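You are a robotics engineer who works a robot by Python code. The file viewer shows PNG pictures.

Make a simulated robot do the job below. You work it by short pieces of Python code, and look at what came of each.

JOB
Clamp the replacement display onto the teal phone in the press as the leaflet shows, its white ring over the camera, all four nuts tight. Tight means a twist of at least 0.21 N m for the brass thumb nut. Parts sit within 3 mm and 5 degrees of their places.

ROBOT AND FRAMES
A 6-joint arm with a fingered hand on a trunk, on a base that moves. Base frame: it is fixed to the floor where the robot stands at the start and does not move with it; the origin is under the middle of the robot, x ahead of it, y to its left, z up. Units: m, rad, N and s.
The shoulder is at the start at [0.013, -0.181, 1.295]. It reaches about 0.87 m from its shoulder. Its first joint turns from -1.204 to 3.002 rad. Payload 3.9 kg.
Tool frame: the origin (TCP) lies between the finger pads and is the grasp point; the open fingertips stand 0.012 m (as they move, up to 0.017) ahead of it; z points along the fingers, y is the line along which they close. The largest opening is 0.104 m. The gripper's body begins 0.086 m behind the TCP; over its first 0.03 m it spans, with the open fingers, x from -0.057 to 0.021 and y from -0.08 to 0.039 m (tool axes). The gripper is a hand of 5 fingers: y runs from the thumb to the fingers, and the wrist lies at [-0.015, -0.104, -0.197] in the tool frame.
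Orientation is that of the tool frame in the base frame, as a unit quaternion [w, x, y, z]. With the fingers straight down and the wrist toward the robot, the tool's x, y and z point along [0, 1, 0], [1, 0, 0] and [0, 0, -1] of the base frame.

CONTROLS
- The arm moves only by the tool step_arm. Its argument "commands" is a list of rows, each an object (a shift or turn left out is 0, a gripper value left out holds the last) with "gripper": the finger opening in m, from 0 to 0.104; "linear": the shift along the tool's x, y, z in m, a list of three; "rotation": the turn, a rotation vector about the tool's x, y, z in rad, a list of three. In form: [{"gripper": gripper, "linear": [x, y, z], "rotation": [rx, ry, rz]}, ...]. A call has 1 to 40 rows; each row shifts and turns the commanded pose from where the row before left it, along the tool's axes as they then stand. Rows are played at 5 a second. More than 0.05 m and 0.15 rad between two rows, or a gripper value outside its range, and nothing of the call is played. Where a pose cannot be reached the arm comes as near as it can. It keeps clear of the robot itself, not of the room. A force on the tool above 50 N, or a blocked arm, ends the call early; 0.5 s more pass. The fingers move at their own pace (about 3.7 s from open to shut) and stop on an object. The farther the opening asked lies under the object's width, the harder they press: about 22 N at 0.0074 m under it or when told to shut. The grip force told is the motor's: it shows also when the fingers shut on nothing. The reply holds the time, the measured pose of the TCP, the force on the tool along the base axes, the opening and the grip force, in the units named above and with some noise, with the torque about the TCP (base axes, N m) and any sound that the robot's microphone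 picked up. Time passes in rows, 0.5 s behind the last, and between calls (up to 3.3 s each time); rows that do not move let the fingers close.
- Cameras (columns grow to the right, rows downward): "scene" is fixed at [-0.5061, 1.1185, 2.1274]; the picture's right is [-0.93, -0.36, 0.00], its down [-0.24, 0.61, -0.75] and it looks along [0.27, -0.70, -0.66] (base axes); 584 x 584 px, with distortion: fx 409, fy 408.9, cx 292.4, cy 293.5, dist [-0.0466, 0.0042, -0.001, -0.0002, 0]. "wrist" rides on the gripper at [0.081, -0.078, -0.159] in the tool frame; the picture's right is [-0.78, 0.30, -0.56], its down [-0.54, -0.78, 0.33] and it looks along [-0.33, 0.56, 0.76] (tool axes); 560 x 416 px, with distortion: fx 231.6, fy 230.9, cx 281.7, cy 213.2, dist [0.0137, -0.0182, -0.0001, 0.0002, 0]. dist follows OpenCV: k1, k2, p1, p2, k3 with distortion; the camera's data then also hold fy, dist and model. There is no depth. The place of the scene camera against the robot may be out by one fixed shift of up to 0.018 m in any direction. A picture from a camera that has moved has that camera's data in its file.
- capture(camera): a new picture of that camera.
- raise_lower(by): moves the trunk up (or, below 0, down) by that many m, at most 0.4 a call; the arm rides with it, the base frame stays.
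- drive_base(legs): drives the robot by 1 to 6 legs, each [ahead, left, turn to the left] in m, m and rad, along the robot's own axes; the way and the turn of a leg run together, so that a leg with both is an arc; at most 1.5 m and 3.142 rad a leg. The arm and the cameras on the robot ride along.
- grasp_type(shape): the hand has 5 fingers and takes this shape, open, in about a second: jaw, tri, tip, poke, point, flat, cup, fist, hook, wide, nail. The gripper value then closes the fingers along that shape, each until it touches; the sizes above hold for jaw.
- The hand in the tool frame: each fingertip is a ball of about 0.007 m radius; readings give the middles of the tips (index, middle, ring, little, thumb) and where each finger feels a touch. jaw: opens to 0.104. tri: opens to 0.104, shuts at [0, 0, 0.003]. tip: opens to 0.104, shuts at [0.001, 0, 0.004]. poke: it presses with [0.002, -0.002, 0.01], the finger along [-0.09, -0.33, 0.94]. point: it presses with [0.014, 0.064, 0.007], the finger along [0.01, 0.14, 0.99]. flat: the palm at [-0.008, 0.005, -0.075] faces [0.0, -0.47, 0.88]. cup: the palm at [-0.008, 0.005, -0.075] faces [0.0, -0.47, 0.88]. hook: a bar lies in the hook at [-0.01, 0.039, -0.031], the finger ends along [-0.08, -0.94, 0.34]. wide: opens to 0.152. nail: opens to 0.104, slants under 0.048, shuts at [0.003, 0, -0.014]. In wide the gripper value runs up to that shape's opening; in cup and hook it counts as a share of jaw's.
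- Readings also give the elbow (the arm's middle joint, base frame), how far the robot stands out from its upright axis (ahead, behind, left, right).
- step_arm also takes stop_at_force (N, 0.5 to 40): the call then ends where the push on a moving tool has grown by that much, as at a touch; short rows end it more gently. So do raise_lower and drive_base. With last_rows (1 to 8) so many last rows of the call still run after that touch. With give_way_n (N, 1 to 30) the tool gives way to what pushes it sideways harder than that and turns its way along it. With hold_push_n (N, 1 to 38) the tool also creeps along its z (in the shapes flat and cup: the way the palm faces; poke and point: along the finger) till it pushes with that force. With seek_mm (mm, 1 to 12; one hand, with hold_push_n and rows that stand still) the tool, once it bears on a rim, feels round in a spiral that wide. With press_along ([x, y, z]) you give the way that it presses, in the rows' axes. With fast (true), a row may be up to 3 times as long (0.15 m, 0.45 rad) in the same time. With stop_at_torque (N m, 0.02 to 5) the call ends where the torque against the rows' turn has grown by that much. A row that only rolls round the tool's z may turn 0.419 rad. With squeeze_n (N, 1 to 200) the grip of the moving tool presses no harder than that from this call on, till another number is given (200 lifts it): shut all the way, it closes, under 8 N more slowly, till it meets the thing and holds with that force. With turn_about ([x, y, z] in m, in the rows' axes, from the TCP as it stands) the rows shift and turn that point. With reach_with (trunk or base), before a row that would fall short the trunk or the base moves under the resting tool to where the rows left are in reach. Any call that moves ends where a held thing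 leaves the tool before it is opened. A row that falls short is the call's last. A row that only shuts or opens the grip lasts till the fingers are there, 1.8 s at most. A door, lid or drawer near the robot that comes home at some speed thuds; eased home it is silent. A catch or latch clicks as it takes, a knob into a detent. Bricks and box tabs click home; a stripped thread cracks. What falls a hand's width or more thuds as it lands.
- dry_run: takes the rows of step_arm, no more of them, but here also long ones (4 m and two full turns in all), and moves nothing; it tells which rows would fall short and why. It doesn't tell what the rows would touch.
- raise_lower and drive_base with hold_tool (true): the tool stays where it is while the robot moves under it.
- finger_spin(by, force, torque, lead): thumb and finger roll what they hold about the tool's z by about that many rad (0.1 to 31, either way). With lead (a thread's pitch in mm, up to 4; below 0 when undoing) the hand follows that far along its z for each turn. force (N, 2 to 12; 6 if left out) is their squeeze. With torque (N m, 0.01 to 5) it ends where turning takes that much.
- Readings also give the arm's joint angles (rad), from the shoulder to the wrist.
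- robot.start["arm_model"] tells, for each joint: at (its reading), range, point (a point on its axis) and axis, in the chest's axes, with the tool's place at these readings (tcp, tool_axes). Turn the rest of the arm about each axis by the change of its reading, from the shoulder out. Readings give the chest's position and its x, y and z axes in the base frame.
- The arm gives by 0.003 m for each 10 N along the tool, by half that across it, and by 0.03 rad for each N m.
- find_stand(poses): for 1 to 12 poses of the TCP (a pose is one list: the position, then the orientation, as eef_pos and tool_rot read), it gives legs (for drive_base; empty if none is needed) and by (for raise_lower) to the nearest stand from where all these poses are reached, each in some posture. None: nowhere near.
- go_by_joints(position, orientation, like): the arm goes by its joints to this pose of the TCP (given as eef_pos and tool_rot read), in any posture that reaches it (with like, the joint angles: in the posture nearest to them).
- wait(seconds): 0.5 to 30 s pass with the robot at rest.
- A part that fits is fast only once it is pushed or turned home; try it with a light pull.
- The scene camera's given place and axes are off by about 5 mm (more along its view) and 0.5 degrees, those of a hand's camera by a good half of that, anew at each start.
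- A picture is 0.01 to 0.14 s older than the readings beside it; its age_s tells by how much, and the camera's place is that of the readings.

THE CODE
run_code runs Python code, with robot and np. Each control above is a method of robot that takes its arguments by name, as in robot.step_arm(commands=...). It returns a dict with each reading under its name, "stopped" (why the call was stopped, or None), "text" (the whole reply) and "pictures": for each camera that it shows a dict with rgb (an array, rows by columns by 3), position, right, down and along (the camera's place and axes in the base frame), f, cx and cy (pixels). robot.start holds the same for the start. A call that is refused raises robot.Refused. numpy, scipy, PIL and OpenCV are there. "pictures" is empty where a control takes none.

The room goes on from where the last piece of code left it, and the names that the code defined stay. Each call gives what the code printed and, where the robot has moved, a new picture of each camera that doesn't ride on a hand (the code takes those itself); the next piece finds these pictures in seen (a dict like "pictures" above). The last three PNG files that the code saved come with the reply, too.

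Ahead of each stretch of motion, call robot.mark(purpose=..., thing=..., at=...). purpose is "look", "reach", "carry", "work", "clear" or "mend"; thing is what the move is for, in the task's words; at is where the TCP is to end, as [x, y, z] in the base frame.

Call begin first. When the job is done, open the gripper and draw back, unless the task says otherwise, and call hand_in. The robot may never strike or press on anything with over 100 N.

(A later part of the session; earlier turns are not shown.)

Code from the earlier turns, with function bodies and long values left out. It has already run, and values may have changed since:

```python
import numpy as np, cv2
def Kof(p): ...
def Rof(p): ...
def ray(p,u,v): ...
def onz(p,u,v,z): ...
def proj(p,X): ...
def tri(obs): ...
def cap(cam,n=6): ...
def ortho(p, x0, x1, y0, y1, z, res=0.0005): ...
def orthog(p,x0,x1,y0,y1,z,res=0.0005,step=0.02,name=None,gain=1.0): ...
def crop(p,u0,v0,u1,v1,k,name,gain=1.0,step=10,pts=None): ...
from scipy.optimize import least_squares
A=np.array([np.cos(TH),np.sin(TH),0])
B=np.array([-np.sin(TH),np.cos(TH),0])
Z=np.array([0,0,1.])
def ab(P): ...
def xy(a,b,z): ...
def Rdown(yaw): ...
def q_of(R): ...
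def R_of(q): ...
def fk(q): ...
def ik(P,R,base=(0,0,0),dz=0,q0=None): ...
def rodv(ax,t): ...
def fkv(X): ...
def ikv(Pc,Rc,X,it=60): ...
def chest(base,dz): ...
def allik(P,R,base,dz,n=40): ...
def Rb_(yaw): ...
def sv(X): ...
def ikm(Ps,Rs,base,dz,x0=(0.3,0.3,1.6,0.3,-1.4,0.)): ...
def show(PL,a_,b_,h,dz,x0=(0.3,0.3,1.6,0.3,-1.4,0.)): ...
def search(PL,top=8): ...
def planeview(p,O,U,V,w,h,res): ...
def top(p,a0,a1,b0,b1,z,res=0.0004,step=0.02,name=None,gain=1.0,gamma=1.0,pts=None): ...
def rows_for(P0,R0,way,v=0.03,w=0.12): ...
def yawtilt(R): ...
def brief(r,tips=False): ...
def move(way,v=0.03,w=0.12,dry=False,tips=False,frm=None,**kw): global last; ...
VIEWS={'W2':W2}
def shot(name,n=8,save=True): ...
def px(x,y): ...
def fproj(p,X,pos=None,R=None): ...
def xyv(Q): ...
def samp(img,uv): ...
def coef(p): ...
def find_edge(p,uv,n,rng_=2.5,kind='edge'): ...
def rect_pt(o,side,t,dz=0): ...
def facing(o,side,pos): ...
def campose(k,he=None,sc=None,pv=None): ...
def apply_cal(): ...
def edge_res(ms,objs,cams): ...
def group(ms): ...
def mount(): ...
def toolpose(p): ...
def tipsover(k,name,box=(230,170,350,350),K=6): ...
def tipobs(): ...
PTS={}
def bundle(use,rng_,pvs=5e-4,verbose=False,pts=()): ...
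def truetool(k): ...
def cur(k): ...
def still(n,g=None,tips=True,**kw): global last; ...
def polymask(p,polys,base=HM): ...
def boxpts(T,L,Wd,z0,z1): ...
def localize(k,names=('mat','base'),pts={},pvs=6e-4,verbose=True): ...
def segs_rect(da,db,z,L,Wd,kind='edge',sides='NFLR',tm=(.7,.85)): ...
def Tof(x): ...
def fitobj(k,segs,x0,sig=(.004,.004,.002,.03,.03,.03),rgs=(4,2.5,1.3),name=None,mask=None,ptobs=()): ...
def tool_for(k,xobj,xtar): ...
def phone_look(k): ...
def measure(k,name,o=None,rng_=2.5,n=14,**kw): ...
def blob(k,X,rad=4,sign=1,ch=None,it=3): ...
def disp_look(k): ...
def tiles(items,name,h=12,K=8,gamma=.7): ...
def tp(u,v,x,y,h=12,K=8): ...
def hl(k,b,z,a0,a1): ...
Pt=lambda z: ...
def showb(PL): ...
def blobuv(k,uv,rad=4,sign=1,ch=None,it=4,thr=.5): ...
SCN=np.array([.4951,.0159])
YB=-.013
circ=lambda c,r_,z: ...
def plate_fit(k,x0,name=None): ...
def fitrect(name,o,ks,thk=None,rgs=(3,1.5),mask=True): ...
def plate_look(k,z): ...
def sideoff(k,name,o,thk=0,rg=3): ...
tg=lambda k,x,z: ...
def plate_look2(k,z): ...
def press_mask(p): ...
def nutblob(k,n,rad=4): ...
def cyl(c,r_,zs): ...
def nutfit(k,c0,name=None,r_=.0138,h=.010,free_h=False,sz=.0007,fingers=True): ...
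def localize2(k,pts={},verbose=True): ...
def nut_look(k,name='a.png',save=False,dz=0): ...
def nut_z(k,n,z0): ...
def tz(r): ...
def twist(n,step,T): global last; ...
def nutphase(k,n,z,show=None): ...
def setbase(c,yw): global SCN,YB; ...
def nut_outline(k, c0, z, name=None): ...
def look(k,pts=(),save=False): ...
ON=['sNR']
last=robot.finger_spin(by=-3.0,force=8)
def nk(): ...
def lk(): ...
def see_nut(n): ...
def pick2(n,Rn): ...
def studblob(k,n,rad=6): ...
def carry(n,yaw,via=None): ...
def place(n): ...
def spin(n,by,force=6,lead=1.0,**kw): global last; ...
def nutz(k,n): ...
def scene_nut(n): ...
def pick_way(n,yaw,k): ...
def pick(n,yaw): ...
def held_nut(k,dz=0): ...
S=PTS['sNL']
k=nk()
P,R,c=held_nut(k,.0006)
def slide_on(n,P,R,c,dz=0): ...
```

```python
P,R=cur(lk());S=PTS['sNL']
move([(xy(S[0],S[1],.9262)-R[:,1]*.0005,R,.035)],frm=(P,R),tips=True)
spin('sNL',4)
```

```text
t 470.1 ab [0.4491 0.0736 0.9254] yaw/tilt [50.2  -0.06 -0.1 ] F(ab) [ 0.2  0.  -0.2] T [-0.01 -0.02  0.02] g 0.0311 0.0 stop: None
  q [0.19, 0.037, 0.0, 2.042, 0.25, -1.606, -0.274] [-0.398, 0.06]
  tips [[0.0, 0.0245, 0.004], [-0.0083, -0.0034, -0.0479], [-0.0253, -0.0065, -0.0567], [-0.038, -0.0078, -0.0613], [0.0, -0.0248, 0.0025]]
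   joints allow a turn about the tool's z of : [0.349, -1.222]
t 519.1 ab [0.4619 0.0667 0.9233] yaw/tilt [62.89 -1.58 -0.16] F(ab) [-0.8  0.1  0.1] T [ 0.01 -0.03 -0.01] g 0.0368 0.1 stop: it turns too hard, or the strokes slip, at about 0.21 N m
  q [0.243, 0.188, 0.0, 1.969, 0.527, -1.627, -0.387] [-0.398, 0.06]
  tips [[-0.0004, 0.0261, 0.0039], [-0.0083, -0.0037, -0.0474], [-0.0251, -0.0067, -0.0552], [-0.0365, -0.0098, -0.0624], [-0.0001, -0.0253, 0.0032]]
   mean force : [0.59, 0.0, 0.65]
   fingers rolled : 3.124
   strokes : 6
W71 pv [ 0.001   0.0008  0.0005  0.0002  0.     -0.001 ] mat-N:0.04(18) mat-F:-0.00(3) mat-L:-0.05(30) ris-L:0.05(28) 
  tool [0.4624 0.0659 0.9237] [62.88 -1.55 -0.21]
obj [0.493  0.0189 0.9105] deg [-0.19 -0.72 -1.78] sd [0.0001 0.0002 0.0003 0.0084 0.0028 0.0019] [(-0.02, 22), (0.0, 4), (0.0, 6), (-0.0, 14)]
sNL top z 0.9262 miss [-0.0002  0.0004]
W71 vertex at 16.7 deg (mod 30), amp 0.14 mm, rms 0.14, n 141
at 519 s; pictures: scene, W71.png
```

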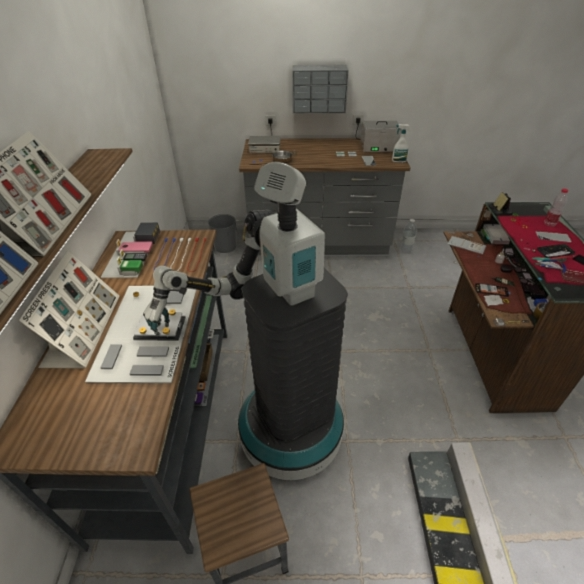

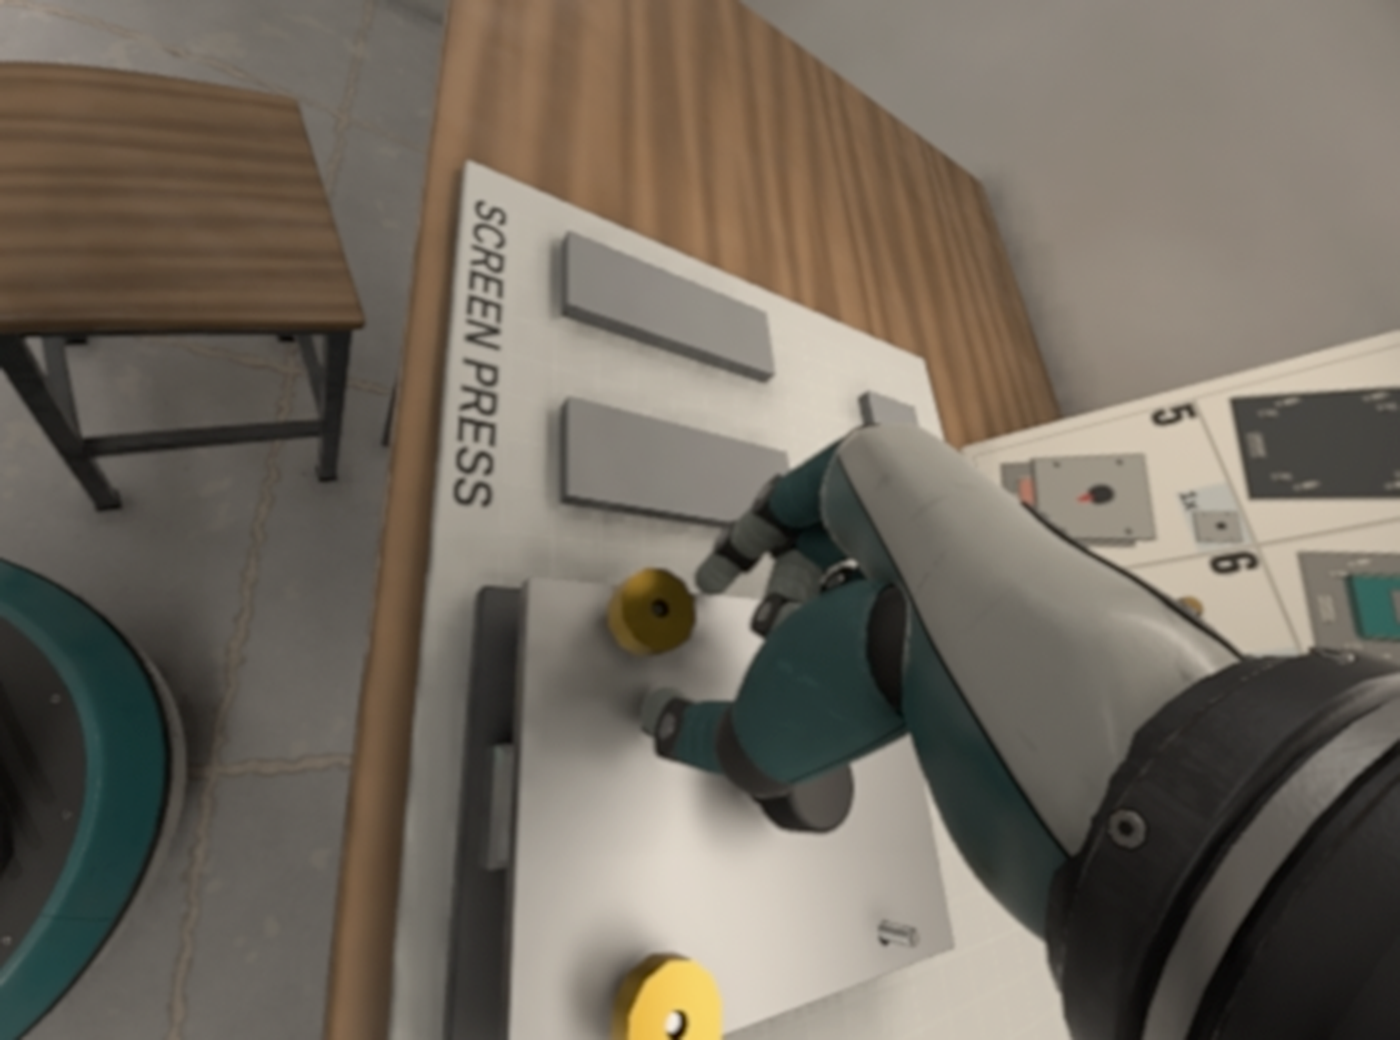

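```python
def pick2(n,Rn):
    P,R,c=see_nut(n);Pg=xy(c[0],c[1],.8932)-Rn[:,1]*.0007
    move([(Pg+Z*.011,Rn),(Pg,Rn)],v=.007,frm=(P,R),stop_at_force=5);assert not last['stopped']
    P,R,c=see_nut(n);Pg=xy(c[0],c[1],.8932)-Rn[:,1]*.0007;Pq=Pg if np.abs(Pg-P).max()>.0008 else P
    move([(Pq,R,.035),(Pq,R,.031),(Pq,R,.031),(Pq,R,.027),(Pq,R,.014),(Pq,R,.014)],frm=(P,R),squeeze_n=7,tips=True)
    P,R,c=see_nut(n);print('in tool',R.T@(xyv(c)[0]-P));crop(VIEWS[lk()],220,200,330,310,6,'a.png',gain=1.2)
assert scene_nut('n2')
P,R=cur(lk());c=PTS['n2'];Rn=Rb_(22);Pg=xy(c[0],c[1],.8935)-Rn[:,1]*.001
robot.mark(purpose='reach',thing='brass thumb nut',at=Pg.tolist())
move([(P+Z*.006,R,.04),(xy(*ab(P)[:2],.964),R,None,.018),(xy(.53,-.025,.966),Rb_(45),None,.035),(xy(.635,-.168,.95),Rn,None,.035),(Pg+Z*.022,Rn,None,.018)],frm=(P,R));assert not last['stopped']
pick2('n2',Rn)
```

```text
scene n2 [ 0.6507 -0.1896  0.8888] [ 0.6525 -0.1919  0.8938]
t 522.8 ab [ 0.6532 -0.1933  0.9142] yaw/tilt [22.09  0.16  0.  ] F(ab) [-0.5 -0.2 -0.1] T [-0.01  0.    0.02] g 0.0393 0.1 stop: None
  q [0.319, 0.777, 0.0, 1.408, 0.738, -1.112, 0.007] [-0.398, 0.06]
   joints allow a turn about the tool's z of : [2.094, -0.873]
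W72 tool [ 0.6523 -0.1924  0.9146] nut [ 0.653  -0.1923  0.894 ] expected [ 0.6525 -0.1919  0.8938]
t 525.0 ab [ 0.6525 -0.1913  0.8941] yaw/tilt [21.98  0.08  0.08] F(ab) [-0.2  0.2  0.7] T [-0.01  0.    0.05] g 0.0393 0.1 stop: None
  q [0.323, 0.742, 0.0, 1.358, 0.721, -1.075, -0.024] [-0.398, 0.06]
   joints allow a turn about the tool's z of : [1.92, -0.873]
W73 tool [ 0.6515 -0.1909  0.8956] nut [ 0.6525 -0.192   0.894 ] expected [ 0.6525 -0.1919  0.8938]
t 527.2 ab [ 0.6529 -0.1932  0.8908] yaw/tilt [21.98  0.08  0.08] F(ab) [ 0.2 -0.3 -0.1] T [-0.   -0.03 -0.01] g 0.0218 7.1 stop: None
  q [0.321, 0.744, 0.0, 1.347, 0.726, -1.066, -0.031] [-0.398, 0.06]
  tips [[-0.0001, 0.0178, 0.004], [-0.0093, -0.003, -0.0542], [-0.0251, -0.0068, -0.0625], [-0.0355, -0.0079, -0.0669], [0.0002, -0.0193, 0.0029]]
   mean force : [0.03, -0.18, 0.12]
   touch : [[0.0001, 0.0123, 0.0037], None, None, None, [0.0004, -0.0132, 0.0028]]
   joints allow a turn about the tool's z of : [2.094, -0.873]
W74 tool [ 0.652  -0.1937  0.8924] nut [ 0.6522 -0.1925  0.894 ] expected [ 0.6525 -0.1919  0.8938]
in tool [ 0.001   0.0007 -0.0016]
at 527 s; pictures: scene, a.png
```

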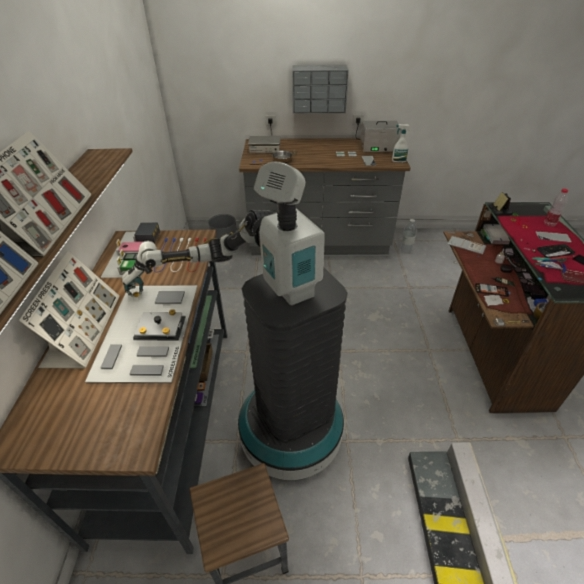

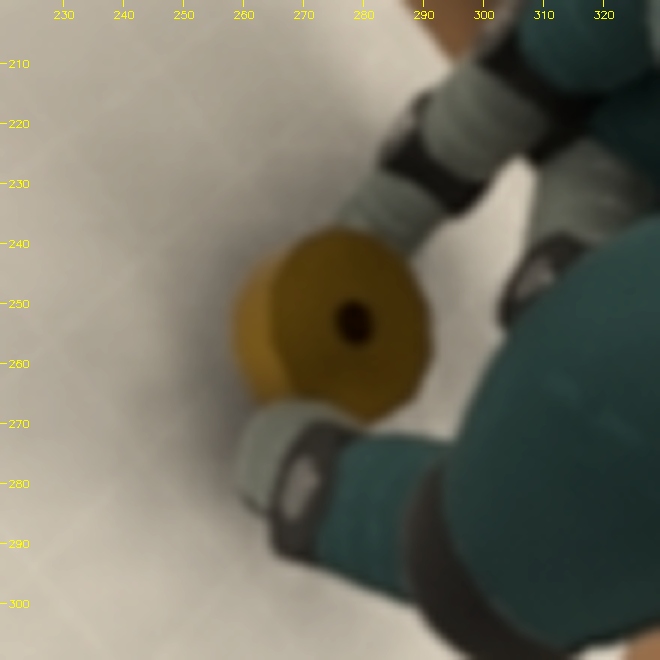

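```python
PTS['sFR'][:2]=[.5405,-.0362]
xn=carry('sFR',22)
S=PTS['sFR'];P,R,c=held_nut(lk(),-.0022)
move([(xy(*(ab(P)[:2]+S[:2]-c[:2]),.943),R)],v=.007,frm=(P,R),tips=True)
k=nk();look(k);P,R,c=held_nut(k,-.0022);print(S[:2]-c[:2]);crop(VIEWS[k],235,215,320,295,9,'b.png',gain=1.3,pts=xyv(cyl(S,.003,[.911])))
```

```text
t 530.2 ab [ 0.538  -0.0397  0.9638] yaw/tilt [21.83 -0.24  0.08] F(ab) [-0.3  0.3 -1. ] T [0.02 0.01 0.  ] g 0.0218 6.9 stop: None
  q [0.236, 0.429, 0.0, 1.967, 0.318, -1.534, 0.267] [-0.398, 0.06]
  tips [[-0.0001, 0.0178, 0.004], [-0.0081, -0.0012, -0.059], [-0.0255, -0.005, -0.0658], [-0.0367, -0.0055, -0.07], [0.0002, -0.0193, 0.0029]]
   touch : [[-0.0006, 0.0127, 0.0041], None, None, None, [-0.0002, -0.0122, 0.0036]]
   joints allow a turn about the tool's z of : [1.571, -1.571]
W75 pv [ 0.0002  0.0006 -0.0012  0.0004 -0.0002  0.0001] mat-N:-0.04(4) mat-F:-0.01(16) mat-L:-0.05(19) mat-R:0.01(8) ris-F:0.00(30) ris-L:0.05(26) 
  tool [ 0.5388 -0.0394  0.9633] [21.95 -0.37  0.1 ]
obj [0.4922 0.0189 0.9105] deg [-0.43 -0.7  -1.66] sd [0.0001 0.0001 0.0002 0.005  0.0038 0.0011] [(-0.03, 21), (0.18, 22), (0.12, 11), (-0.22, 16)]
nut top [ 0.5406 -0.0374  0.9631] tilt [-3.6  3.7] h 0.01 bottom [ 0.5399 -0.0381  0.9532] in tool [0.0012 0.0023 0.0001]
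held nut [ 0.5385 -0.0377  0.0134] in tool [ 0.0017  0.0003 -0.0022]
t 531.3 ab [ 0.5401 -0.0355  0.9429] yaw/tilt [21.83 -0.41  0.08] F(ab) [-0.2 -0.1 -0.8] T [-0.02 -0.   -0.02] g 0.0218 7.2 stop: None
  q [0.222, 0.398, 0.0, 1.925, 0.288, -1.484, 0.244] [-0.398, 0.06]
  tips [[-0.0001, 0.0178, 0.004], [-0.0081, -0.0012, -0.059], [-0.0255, -0.005, -0.0658], [-0.0367, -0.0055, -0.07], [0.0002, -0.0193, 0.0029]]
   touch : [[0.0004, 0.0128, 0.0047], None, None, None, [0.0002, -0.0132, 0.0028]]
   joints allow a turn about the tool's z of : [1.745, -1.745]
W76 pv [-0.0005  0.0009  0.0011 -0.0018 -0.0009 -0.0007] mat-N:-0.01(3) mat-F:-0.09(16) mat-L:0.01(2) mat-R:-0.01(7) ris-F:0.10(30) ris-L:0.02(24) 
  tool [ 0.5403 -0.0361  0.9431] [21.94 -0.45  0.09]
obj [0.492  0.0187 0.9104] deg [-0.01 -0.61 -1.78] sd [0.0001 0.0001 0.0001 0.0057 0.0034 0.0013] [(-0.08, 18), (0.11, 19), (0.03, 10), (-0.18, 13)]
held nut [ 0.54   -0.0345  0.0134] in tool [ 0.0017  0.0003 -0.0022]
[ 0.0005 -0.0017]
at 531 s; pictures: scene, W75.png, a.png, b.png
```

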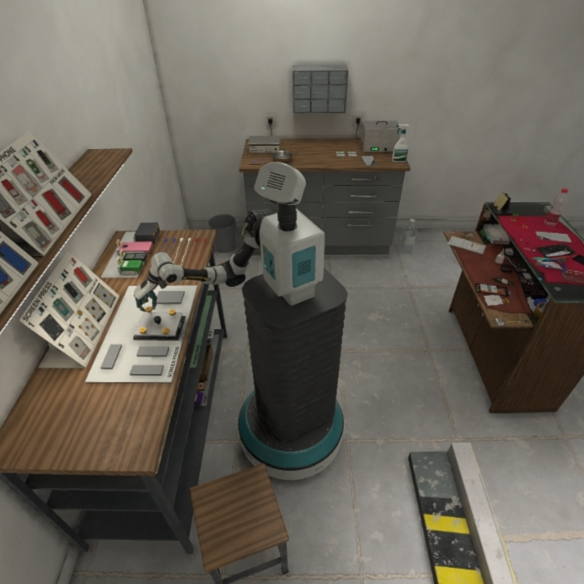

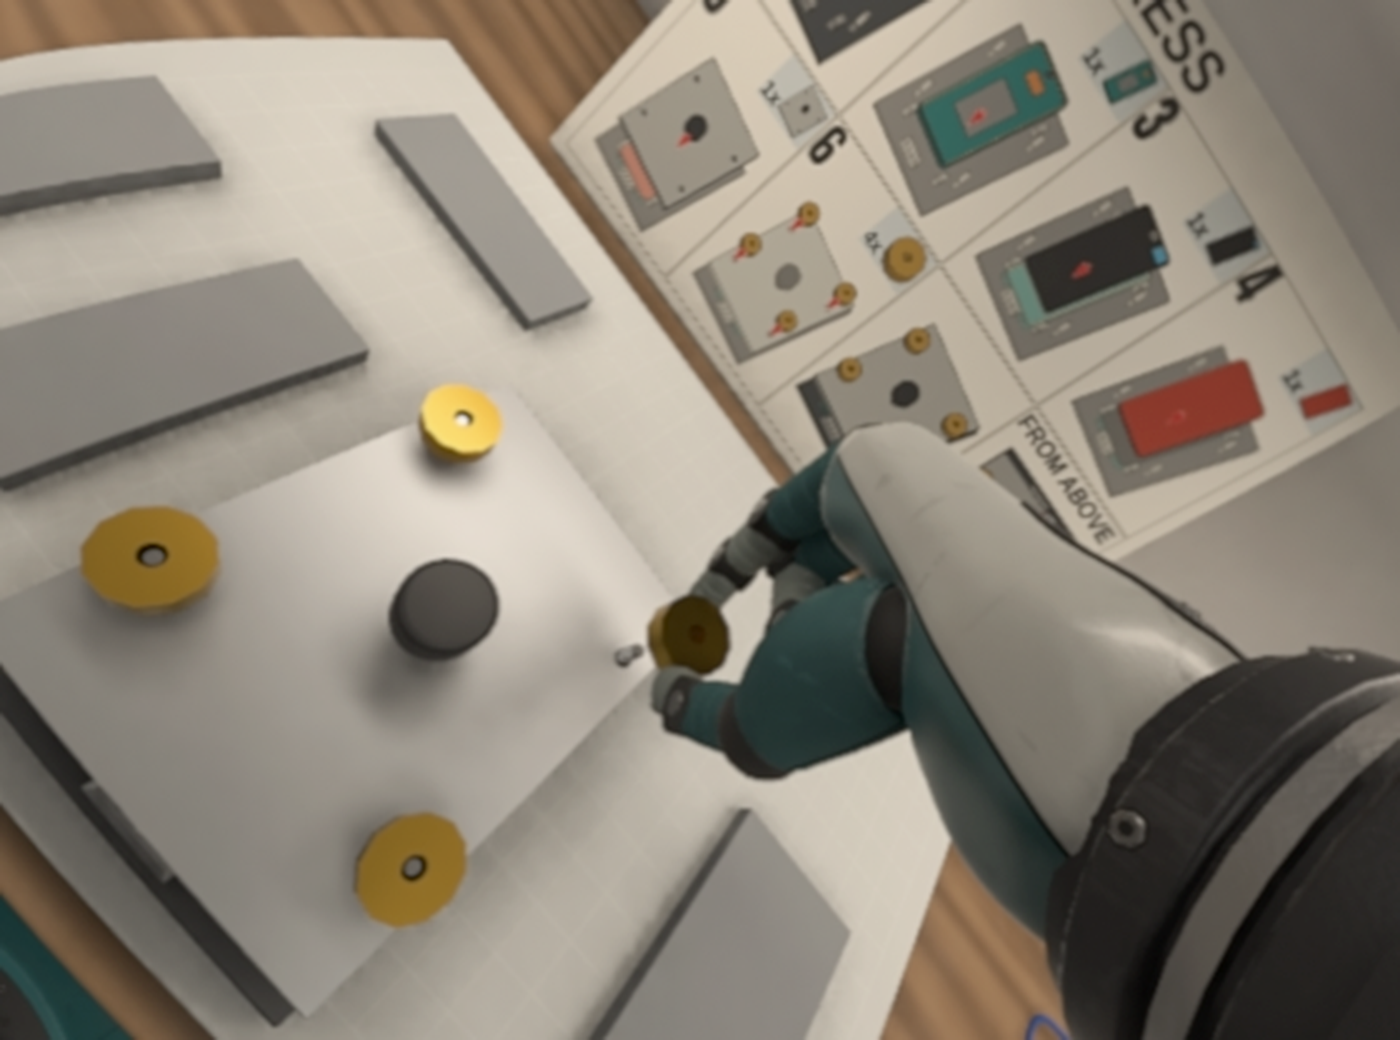

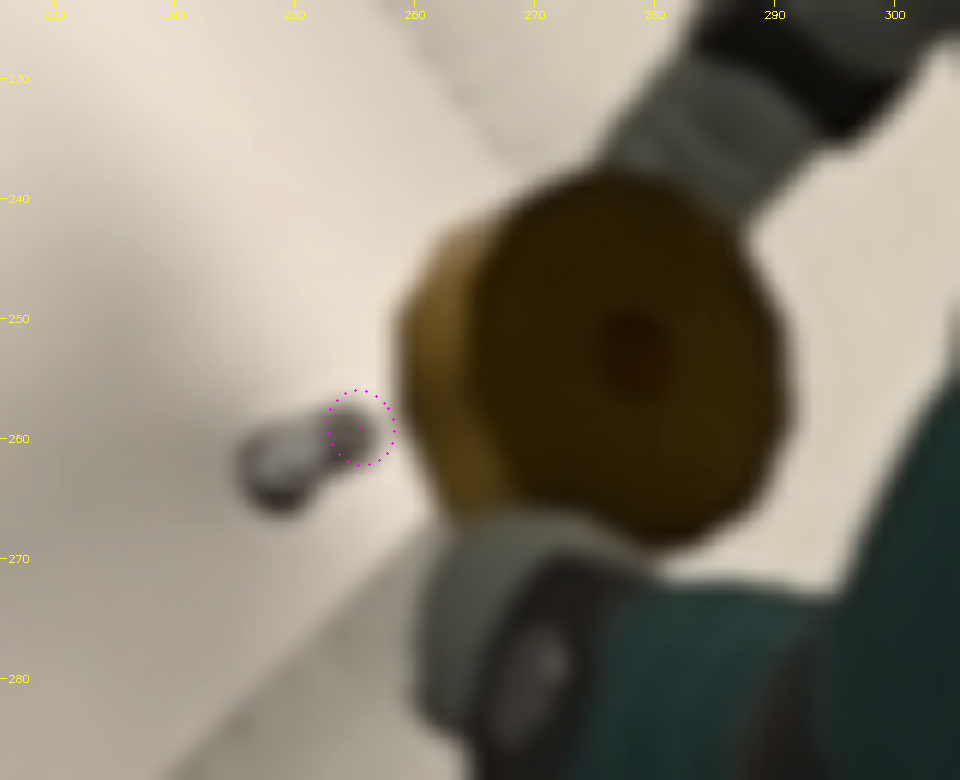

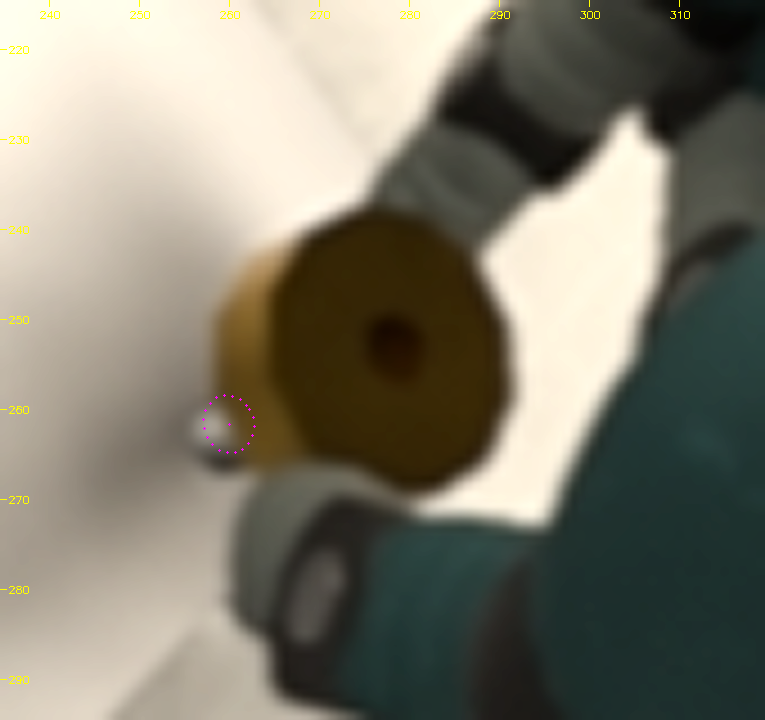

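```python
OFF=dict(sNL=(-.048,.054),sFL=(.048,.054),sFR=(.048,-.054),sNR=(-.048,-.054))
def nut_center(k,n,z=.9265):
    p=VIEWS[k];X=np.r_[PTS[n][:2],z];res=.0001;im=planeview(p,xy(X[0]+.008,X[1]+.008,z),-B,-A,.016,.016,res).astype(float);ch=im[...,0]-im[...,2]
    V,U=np.mgrid[:ch.shape[0],:ch.shape[1]];m=np.hypot(U-80,V-80)<78;bg=np.median(ch[m]);w=np.clip(((bg-ch)/(bg-ch[m].min())-.35)/.2,0,1)*m
    return np.array([X[0]+.008-(w*V).sum()/w.sum()*res,X[1]+.008-(w*U).sum()/w.sum()*res])
def refit(k,ns,extra={}):
    obs={n:nut_center(k,n) for n in ns};obs.update(extra)
    f=lambda x:np.concatenate([x[:2]+np.array([[np.cos(x[2]),-np.sin(x[2])],[np.sin(x[2]),np.cos(x[2])]])@OFF[n]-c for n,c in obs.items()]+[[(x[2]-YB)*.003]])*1e3
    r=least_squares(f,np.r_[SCN,YB]);print(k,'press',r.x,'res mm',r.fun.round(2));return r.x
refit('W75',['sNL','sFL','sNR'],{'sFR':ab(onz(VIEWS['W75'],254.4,259.9,.9249))[:2]})
x=refit('W76',['sNL','sFL','sNR']);setbase(x,x[2]);print(PTS['sFR'],c)
```

```text
W75 press [ 0.4935  0.0193 -0.0324] res mm [-0.09  0.02 -0.32 -0.09 -0.26  0.45  0.67 -0.38  0.  ]
W76 press [ 0.4935  0.0192 -0.031 ] res mm [ 0.02 -0.17 -0.12 -0.1   0.1   0.27  0.01]
[ 0.5398 -0.0362  0.9249] [ 0.54   -0.0345  0.0134]
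at 531 s; pictures: none, as the robot has not moved
```

```python
PTS['sFR'][:2]=[.5395,-.0360];S=PTS['sFR'];q=ab(P)[:2]+S[:2]-c[:2]
move([(xy(*q,.9415),R,None,.003),(xy(*q,.926),R)],v=.0012,frm=(P,R),stop_at_force=3,tips=True)
k=nk();look(k);crop(VIEWS[k],235,215,320,295,9,'a.png',gain=1.3);P,R,c=held_nut(k,-.0022);print('off',c[:2]-S[:2])
if ab(P)[2]<.931 and np.linalg.norm(c[:2]-S[:2])<.0015 and last['stopped']:
    ON.append('sFR');spin('sFR',19.5)
```

```text
t 534.5 ab [ 0.54   -0.0378  0.9291] yaw/tilt [21.83 -0.41  0.08] F(ab) [-0.3 -1.1  0.3] T [-0.03  0.    0.02] g 0.0216 6.9 stop: stopped in row 14: the force on the tool changed by as much as was asked; the commanded pose now lies on the row's line, as far along as the tool got
  q [0.201, 0.391, 0.0, 1.902, 0.279, -1.442, 0.237] [-0.398, 0.06]
  tips [[0.0, 0.0171, 0.0038], [-0.0081, -0.0012, -0.059], [-0.0255, -0.005, -0.0658], [-0.0367, -0.0055, -0.07], [0.0002, -0.0193, 0.0029]]
   touch : [[0.0, 0.013, 0.0046], None, None, None, [0.0009, -0.0128, 0.0029]]
   joints allow a turn about the tool's z of : [1.745, -1.745]
   stopped in row 14 : the force on the tool changed by as much as was asked; the commanded pose now lies on the row's line, as far along as the tool got
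W77 pv [ 0.0005 -0.0001  0.0001 -0.0011 -0.0002 -0.0002] mat-N:-0.04(3) mat-F:-0.10(15) mat-R:-0.02(6) ris-F:0.06(30) ris-L:0.00(23) 
  tool [ 0.5401 -0.0374  0.9293] [21.92 -0.41  0.13]
obj [0.492  0.0187 0.9102] deg [ 0.28 -0.57 -1.9 ] sd [0.0001 0.0002 0.0002 0.0064 0.004  0.0015] [(-0.02, 15), (0.13, 21), (0.0, 10), (-0.06, 13)]
held nut [ 0.5393 -0.036   0.0134] in tool [ 0.0016 -0.0002 -0.0022]
off [-0.0002 -0.    ]
t 613.9 ab [ 0.531  -0.0435  0.9216] yaw/tilt [-56.84  -1.55   0.53] F(ab) [-0.1 -2.2  1.7] T [0.11 0.06 0.02] g 0.0647 0.0 stop: None
  q [0.44, 0.028, 0.0, 1.508, -0.625, -1.838, 1.285] [-0.398, 0.06]
  tips [[-0.0003, 0.0372, 0.0036], [-0.0079, -0.0039, -0.0471], [-0.0252, -0.0071, -0.0555], [-0.0366, -0.0079, -0.062], [0.0022, -0.0461, 0.0018]]
   mean force : [0.06, -1.7, 2.72]
   touch : [None, None, None, None, [0.0009, -0.0588, -0.0174]]
   fingers rolled : 18.972
   strokes : 29
W78 pv [-0.0005 -0.0005 -0.0002  0.     -0.0011  0.0005] mat-N:0.00(3) mat-F:0.01(18) mat-R:-0.03(12) 
  tool [ 0.5314 -0.0414  0.9215] [-56.91  -1.47   0.6 ]
obj [0.4936 0.0197 0.9106] deg [-0.    1.44 -1.46] sd [0.0001 0.0001 0.0005 0.0098 0.0018 0.0012] [(0.01, 5), (0.0, 24), (-0.01, 5), (-0.05, 4)]
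sFR top z 0.9263 miss [ 0.0001 -0.    ]
W78 vertex at 1.9 deg (mod 30), amp 0.15 mm, rms 0.07, n 141
at 614 s; pictures: scene, a.png, W78.png
```

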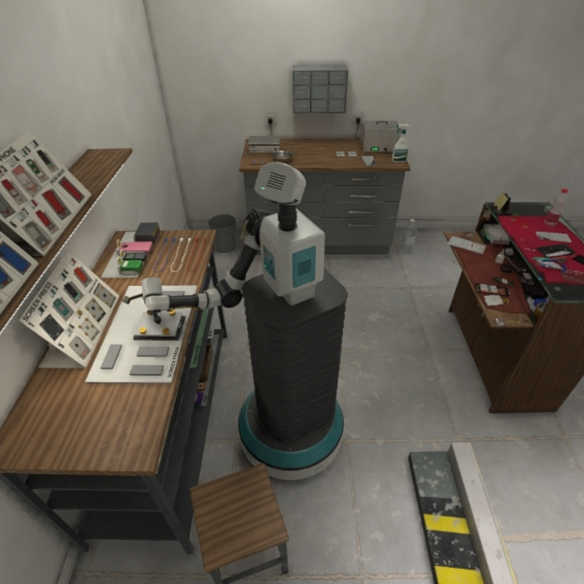

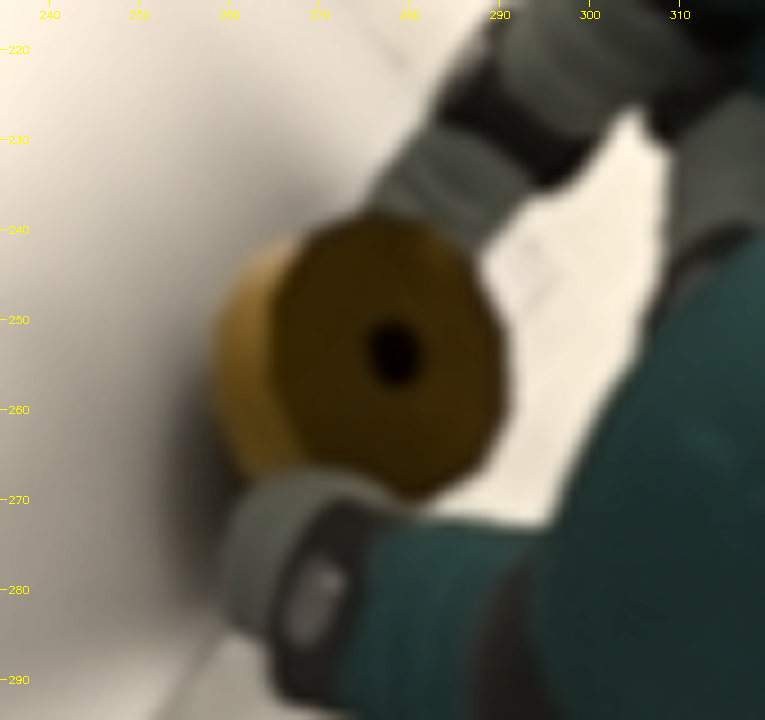

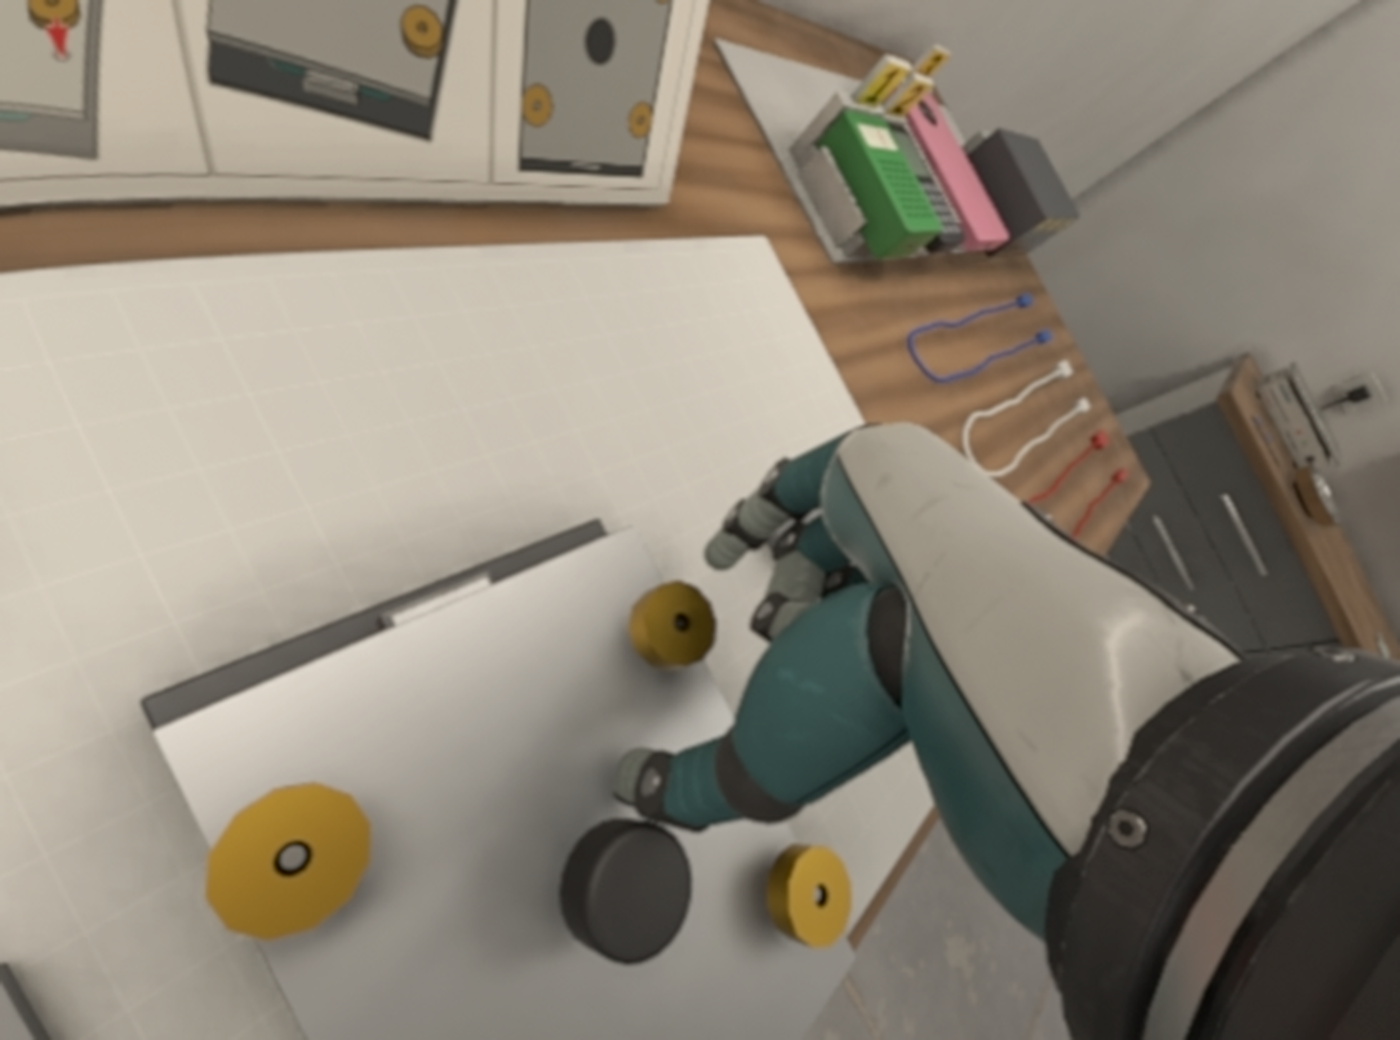

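```python
k=nk();look(k,save=True)
P,R=cur(k);print(ab(P),yawtilt(R), ab(last['eef_pos']))
```

```text
W79 pv [-0.0005 -0.0005 -0.0001  0.0001 -0.001   0.0005] mat-N:0.00(3) mat-F:0.01(18) mat-R:-0.04(12) 
  tool [ 0.5314 -0.0414  0.9215] [-56.91  -1.47   0.6 ]
obj [0.4936 0.0197 0.9105] deg [-0.31  1.42 -1.43] sd [0.0001 0.0002 0.0005 0.0103 0.0018 0.0012] [(0.0, 5), (-0.01, 24), (-0.01, 6), (-0.0, 3)]
[ 0.5314 -0.0414  0.9215] [-56.9073  -1.4729   0.5971] [ 0.531  -0.0435  0.9216]
at 614 s; pictures: W79.png
```

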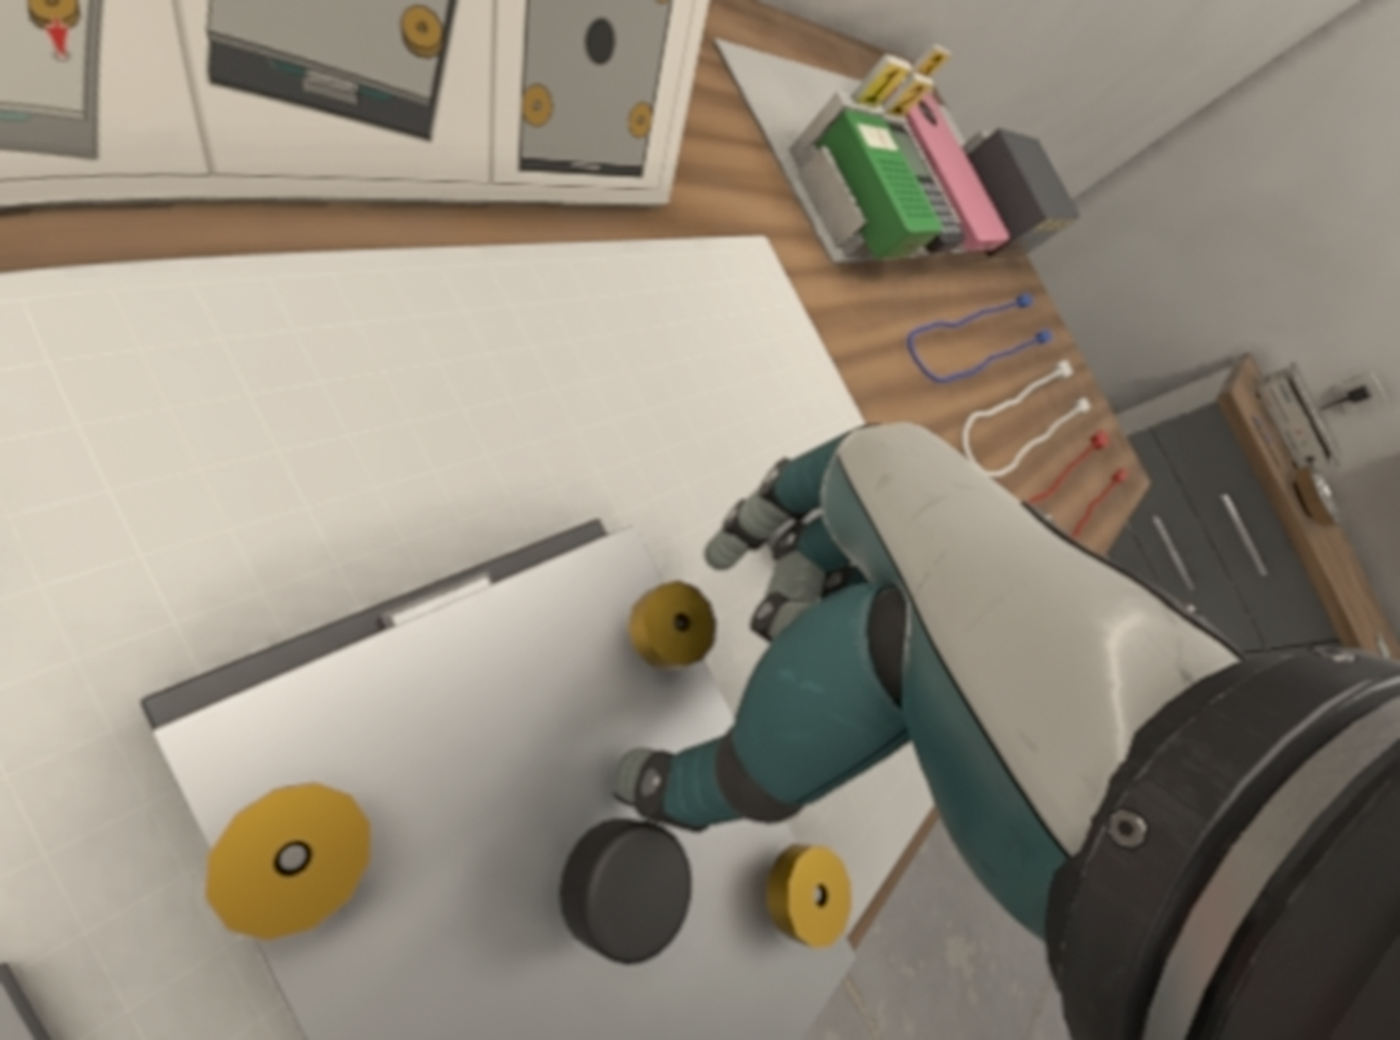

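```python
P,R=cur(lk());S=PTS['sFR']
p1=P+R[:,1]*.004+np.array([0,0,.003])
way=[(p1,R,.046,.0025),(xy(.536,-.041,.945),Rb_(-50),.046,.01),(xy(S[0],S[1],.958),Rb_(45),.06)]
move(way,dry=True,frm=(P,R),w=.14)
robot.mark(purpose='reach',thing='brass thumb nut',at=xy(S[0],S[1],.9255).tolist())
move(way,frm=(P,R),w=.14,tips=True)
k=nk();look(k,save=True)
```

```text
17 every row is in reach
fingertips at the last pose, as now bent (base frame): [[0.53, 0.197, 0.954], [0.521, 0.157, 1.006], [0.535, 0.147, 1.013], [0.545, 0.142, 1.02], [0.495, 0.122, 0.956]]
t 618.0 ab [ 0.5384 -0.0385  0.959 ] yaw/tilt [44.85  0.07 -0.32] F(ab) [ 0.4  0.6 -0.2] T [-0.02  0.02  0.  ] g 0.0573 0.1 stop: None
  q [0.232, 0.581, 0.0, 1.929, 0.689, -1.442, -0.051] [-0.398, 0.06]
  tips [[-0.0003, 0.0372, 0.0036], [-0.0078, -0.0038, -0.0473], [-0.0252, -0.0071, -0.0555], [-0.0365, -0.0093, -0.0608], [-0.0005, -0.0372, 0.0037]]
   joints allow a turn about the tool's z of : [2.094, -1.222]
W80 pv [ 0.0011  0.0017 -0.0002 -0.0003 -0.     -0.0002] mat-N:-0.13(20) mat-F:0.05(14) mat-L:0.05(24) mat-R:-0.06(5) ris-F:0.42(30) ris-L:0.06(30) 
  tool [ 0.5387 -0.0374  0.9585] [45.03 -0.07 -0.31]
obj [0.4923 0.0199 0.9102] deg [-0.37 -0.23 -1.53] sd [0.0001 0.0001 0.0002 0.0045 0.004  0.0011] [(-0.04, 24), (0.03, 20), (0.0, 12), (-0.06, 14)]
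at 618 s; pictures: scene, W80.png
```

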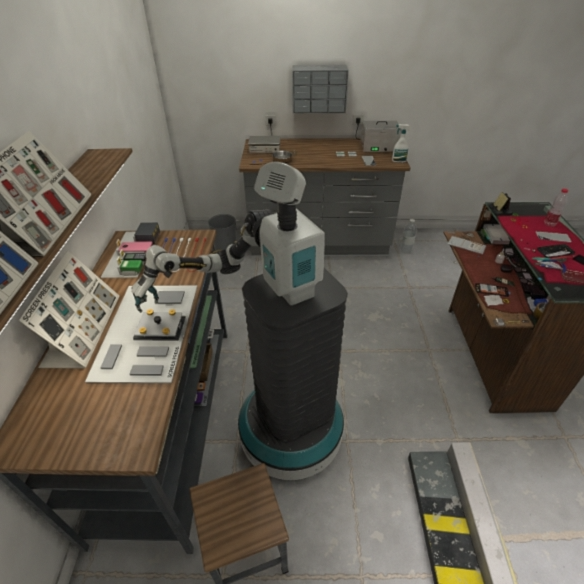

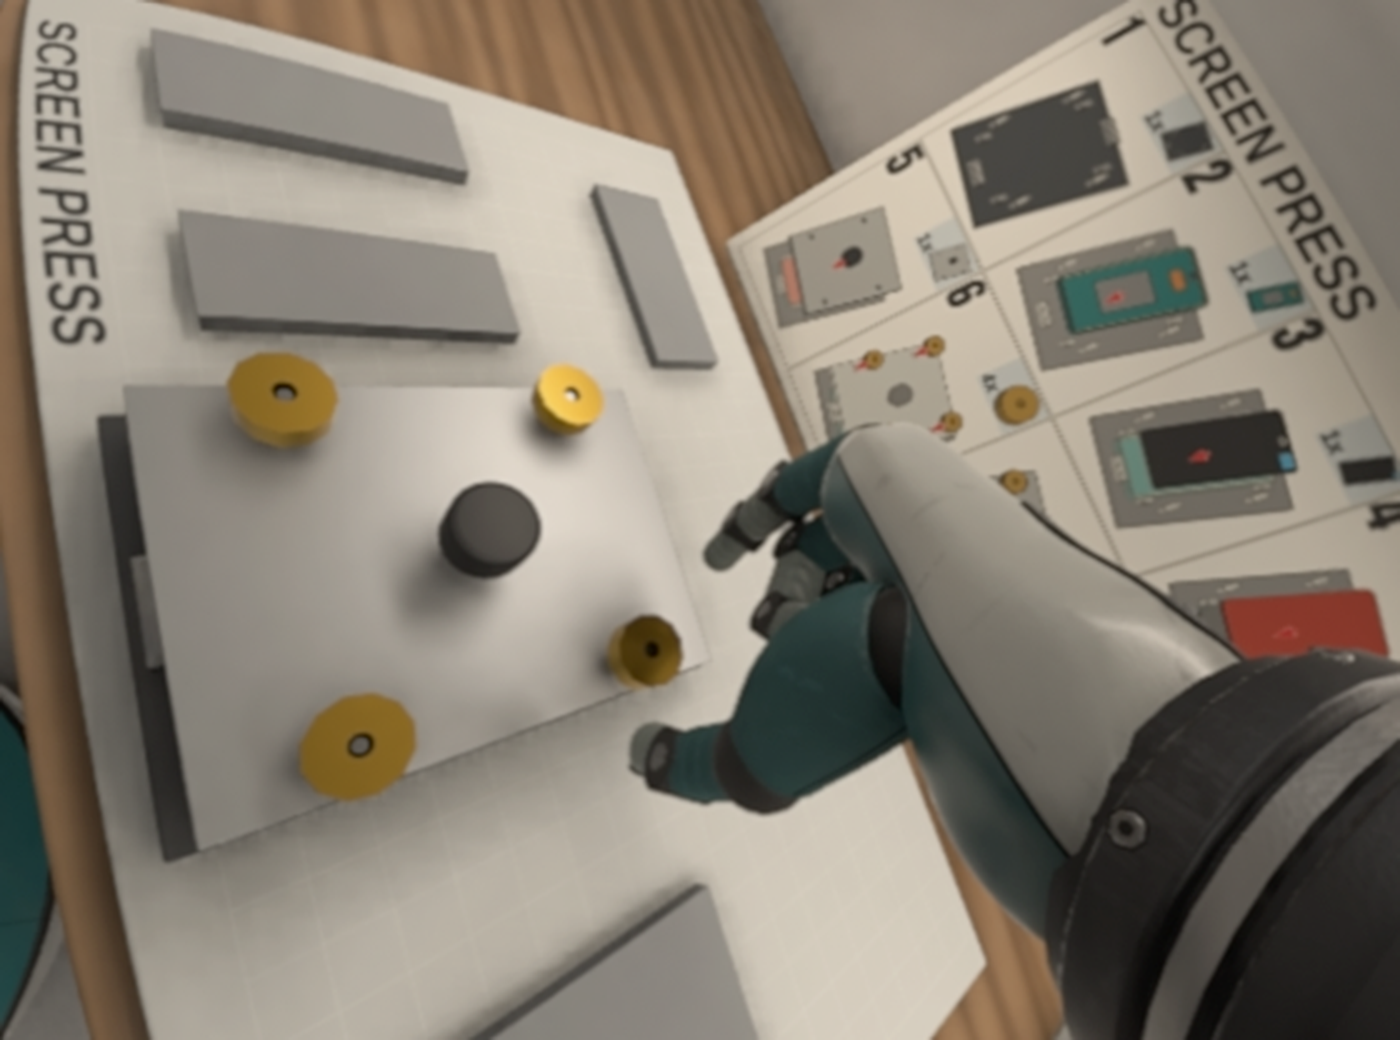

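```python
x=refit(lk(),['sNL','sFL','sFR','sNR']);setbase(x,x[2])
for n in ON:
    try: nutphase(lk(),n,.9265)
    except Exception as e: print(n,e)
P,R=cur(lk());S=PTS['sFR']
last=robot.grasp_type(shape='tri');brief(last,True)
def gp(n,yaw,z): 
    S=PTS[n];R_=Rb_(yaw);return xy(S[0],S[1],z)-R_[:,1]*.001,R_
robot.mark(purpose='reach',thing='brass thumb nut',at=gp('sFR',45,.925)[0].tolist())
move([(*gp('sFR',45,.94),.046,.004),(*gp('sFR',45,.925),.042,.004)],frm=(P,R),tips=True,stop_at_force=8)
k=nk();look(k,save=True);print(PTS['sFR'],nut_center(k,'sFR'));P,R=cur(k);print('nut in tool',R.T@(xy(*nut_center(k,'sFR'),.9215)-P));nutphase(k,'sFR',.9265)
```

```text
W80 press [ 0.4936  0.0198 -0.0289] res mm [ 0.11 -0.16 -0.13 -0.03 -0.17  0.03  0.18  0.16  0.01]
W80 vertex at 4.3 deg (mod 30), amp 0.17 mm, rms 0.14, n 141
W80 vertex at 25.6 deg (mod 30), amp 0.07 mm, rms 0.11, n 141
W80 vertex at 16.0 deg (mod 30), amp 0.13 mm, rms 0.10, n 141
W80 vertex at 29.5 deg (mod 30), amp 0.17 mm, rms 0.18, n 141
t 618.9 ab [ 0.5385 -0.0387  0.9588] yaw/tilt [44.85 -0.03 -0.25] F(ab) [-0.2 -0.3  0.2] T [-0.02  0.01 -0.03] g 0.1018 0.0 stop: None
  q [0.23, 0.581, 0.0, 1.927, 0.689, -1.44, -0.049] [-0.398, 0.06]
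  tips [[0.0093, 0.0579, 0.0029], [-0.0089, 0.0538, 0.0049], [-0.0252, -0.0071, -0.0555], [-0.0365, -0.0093, -0.0608], [0.0, -0.0591, 0.0027]]
t 621.7 ab [ 0.5391 -0.0355  0.9249] yaw/tilt [44.96 -0.07  0.32] F(ab) [-0.  -0.6 -0.5] T [-0.04 -0.   -0.01] g 0.0425 0.1 stop: None
  q [0.197, 0.541, 0.0, 1.866, 0.66, -1.363, -0.099] [-0.398, 0.06]
  tips [[0.0095, 0.0283, 0.0042], [-0.0085, 0.0281, 0.0042], [-0.0252, -0.0071, -0.0555], [-0.0368, -0.0074, -0.0614], [-0.0004, -0.0297, 0.0034]]
   joints allow a turn about the tool's z of : [2.094, -1.396]
W81 pv [ 0.0004  0.001   0.0008 -0.0011 -0.0013 -0.0005] mat-N:0.01(8) mat-F:-0.04(13) mat-L:0.06(16) mat-R:-0.05(2) ris-N:-0.07(30) ris-F:0.43(30) ris-L:0.02(30) 
  tool [ 0.5392 -0.0363  0.9242] [44.89 -0.21  0.26]
obj [0.4924 0.0193 0.9114] deg [-0.53 -0.66 -1.79] sd [0.0001 0.0001 0.0002 0.0043 0.0029 0.0011] [(-0.04, 24), (0.13, 15), (0.13, 11), (-0.11, 13)]
[ 0.54   -0.0356  0.9249] [ 0.5402 -0.0363]
nut in tool [-0.0007  0.0007  0.0027]
W81 vertex at 2.8 deg (mod 30), amp 0.19 mm, rms 0.25, n 137
at 622 s; pictures: scene, W81.png
```

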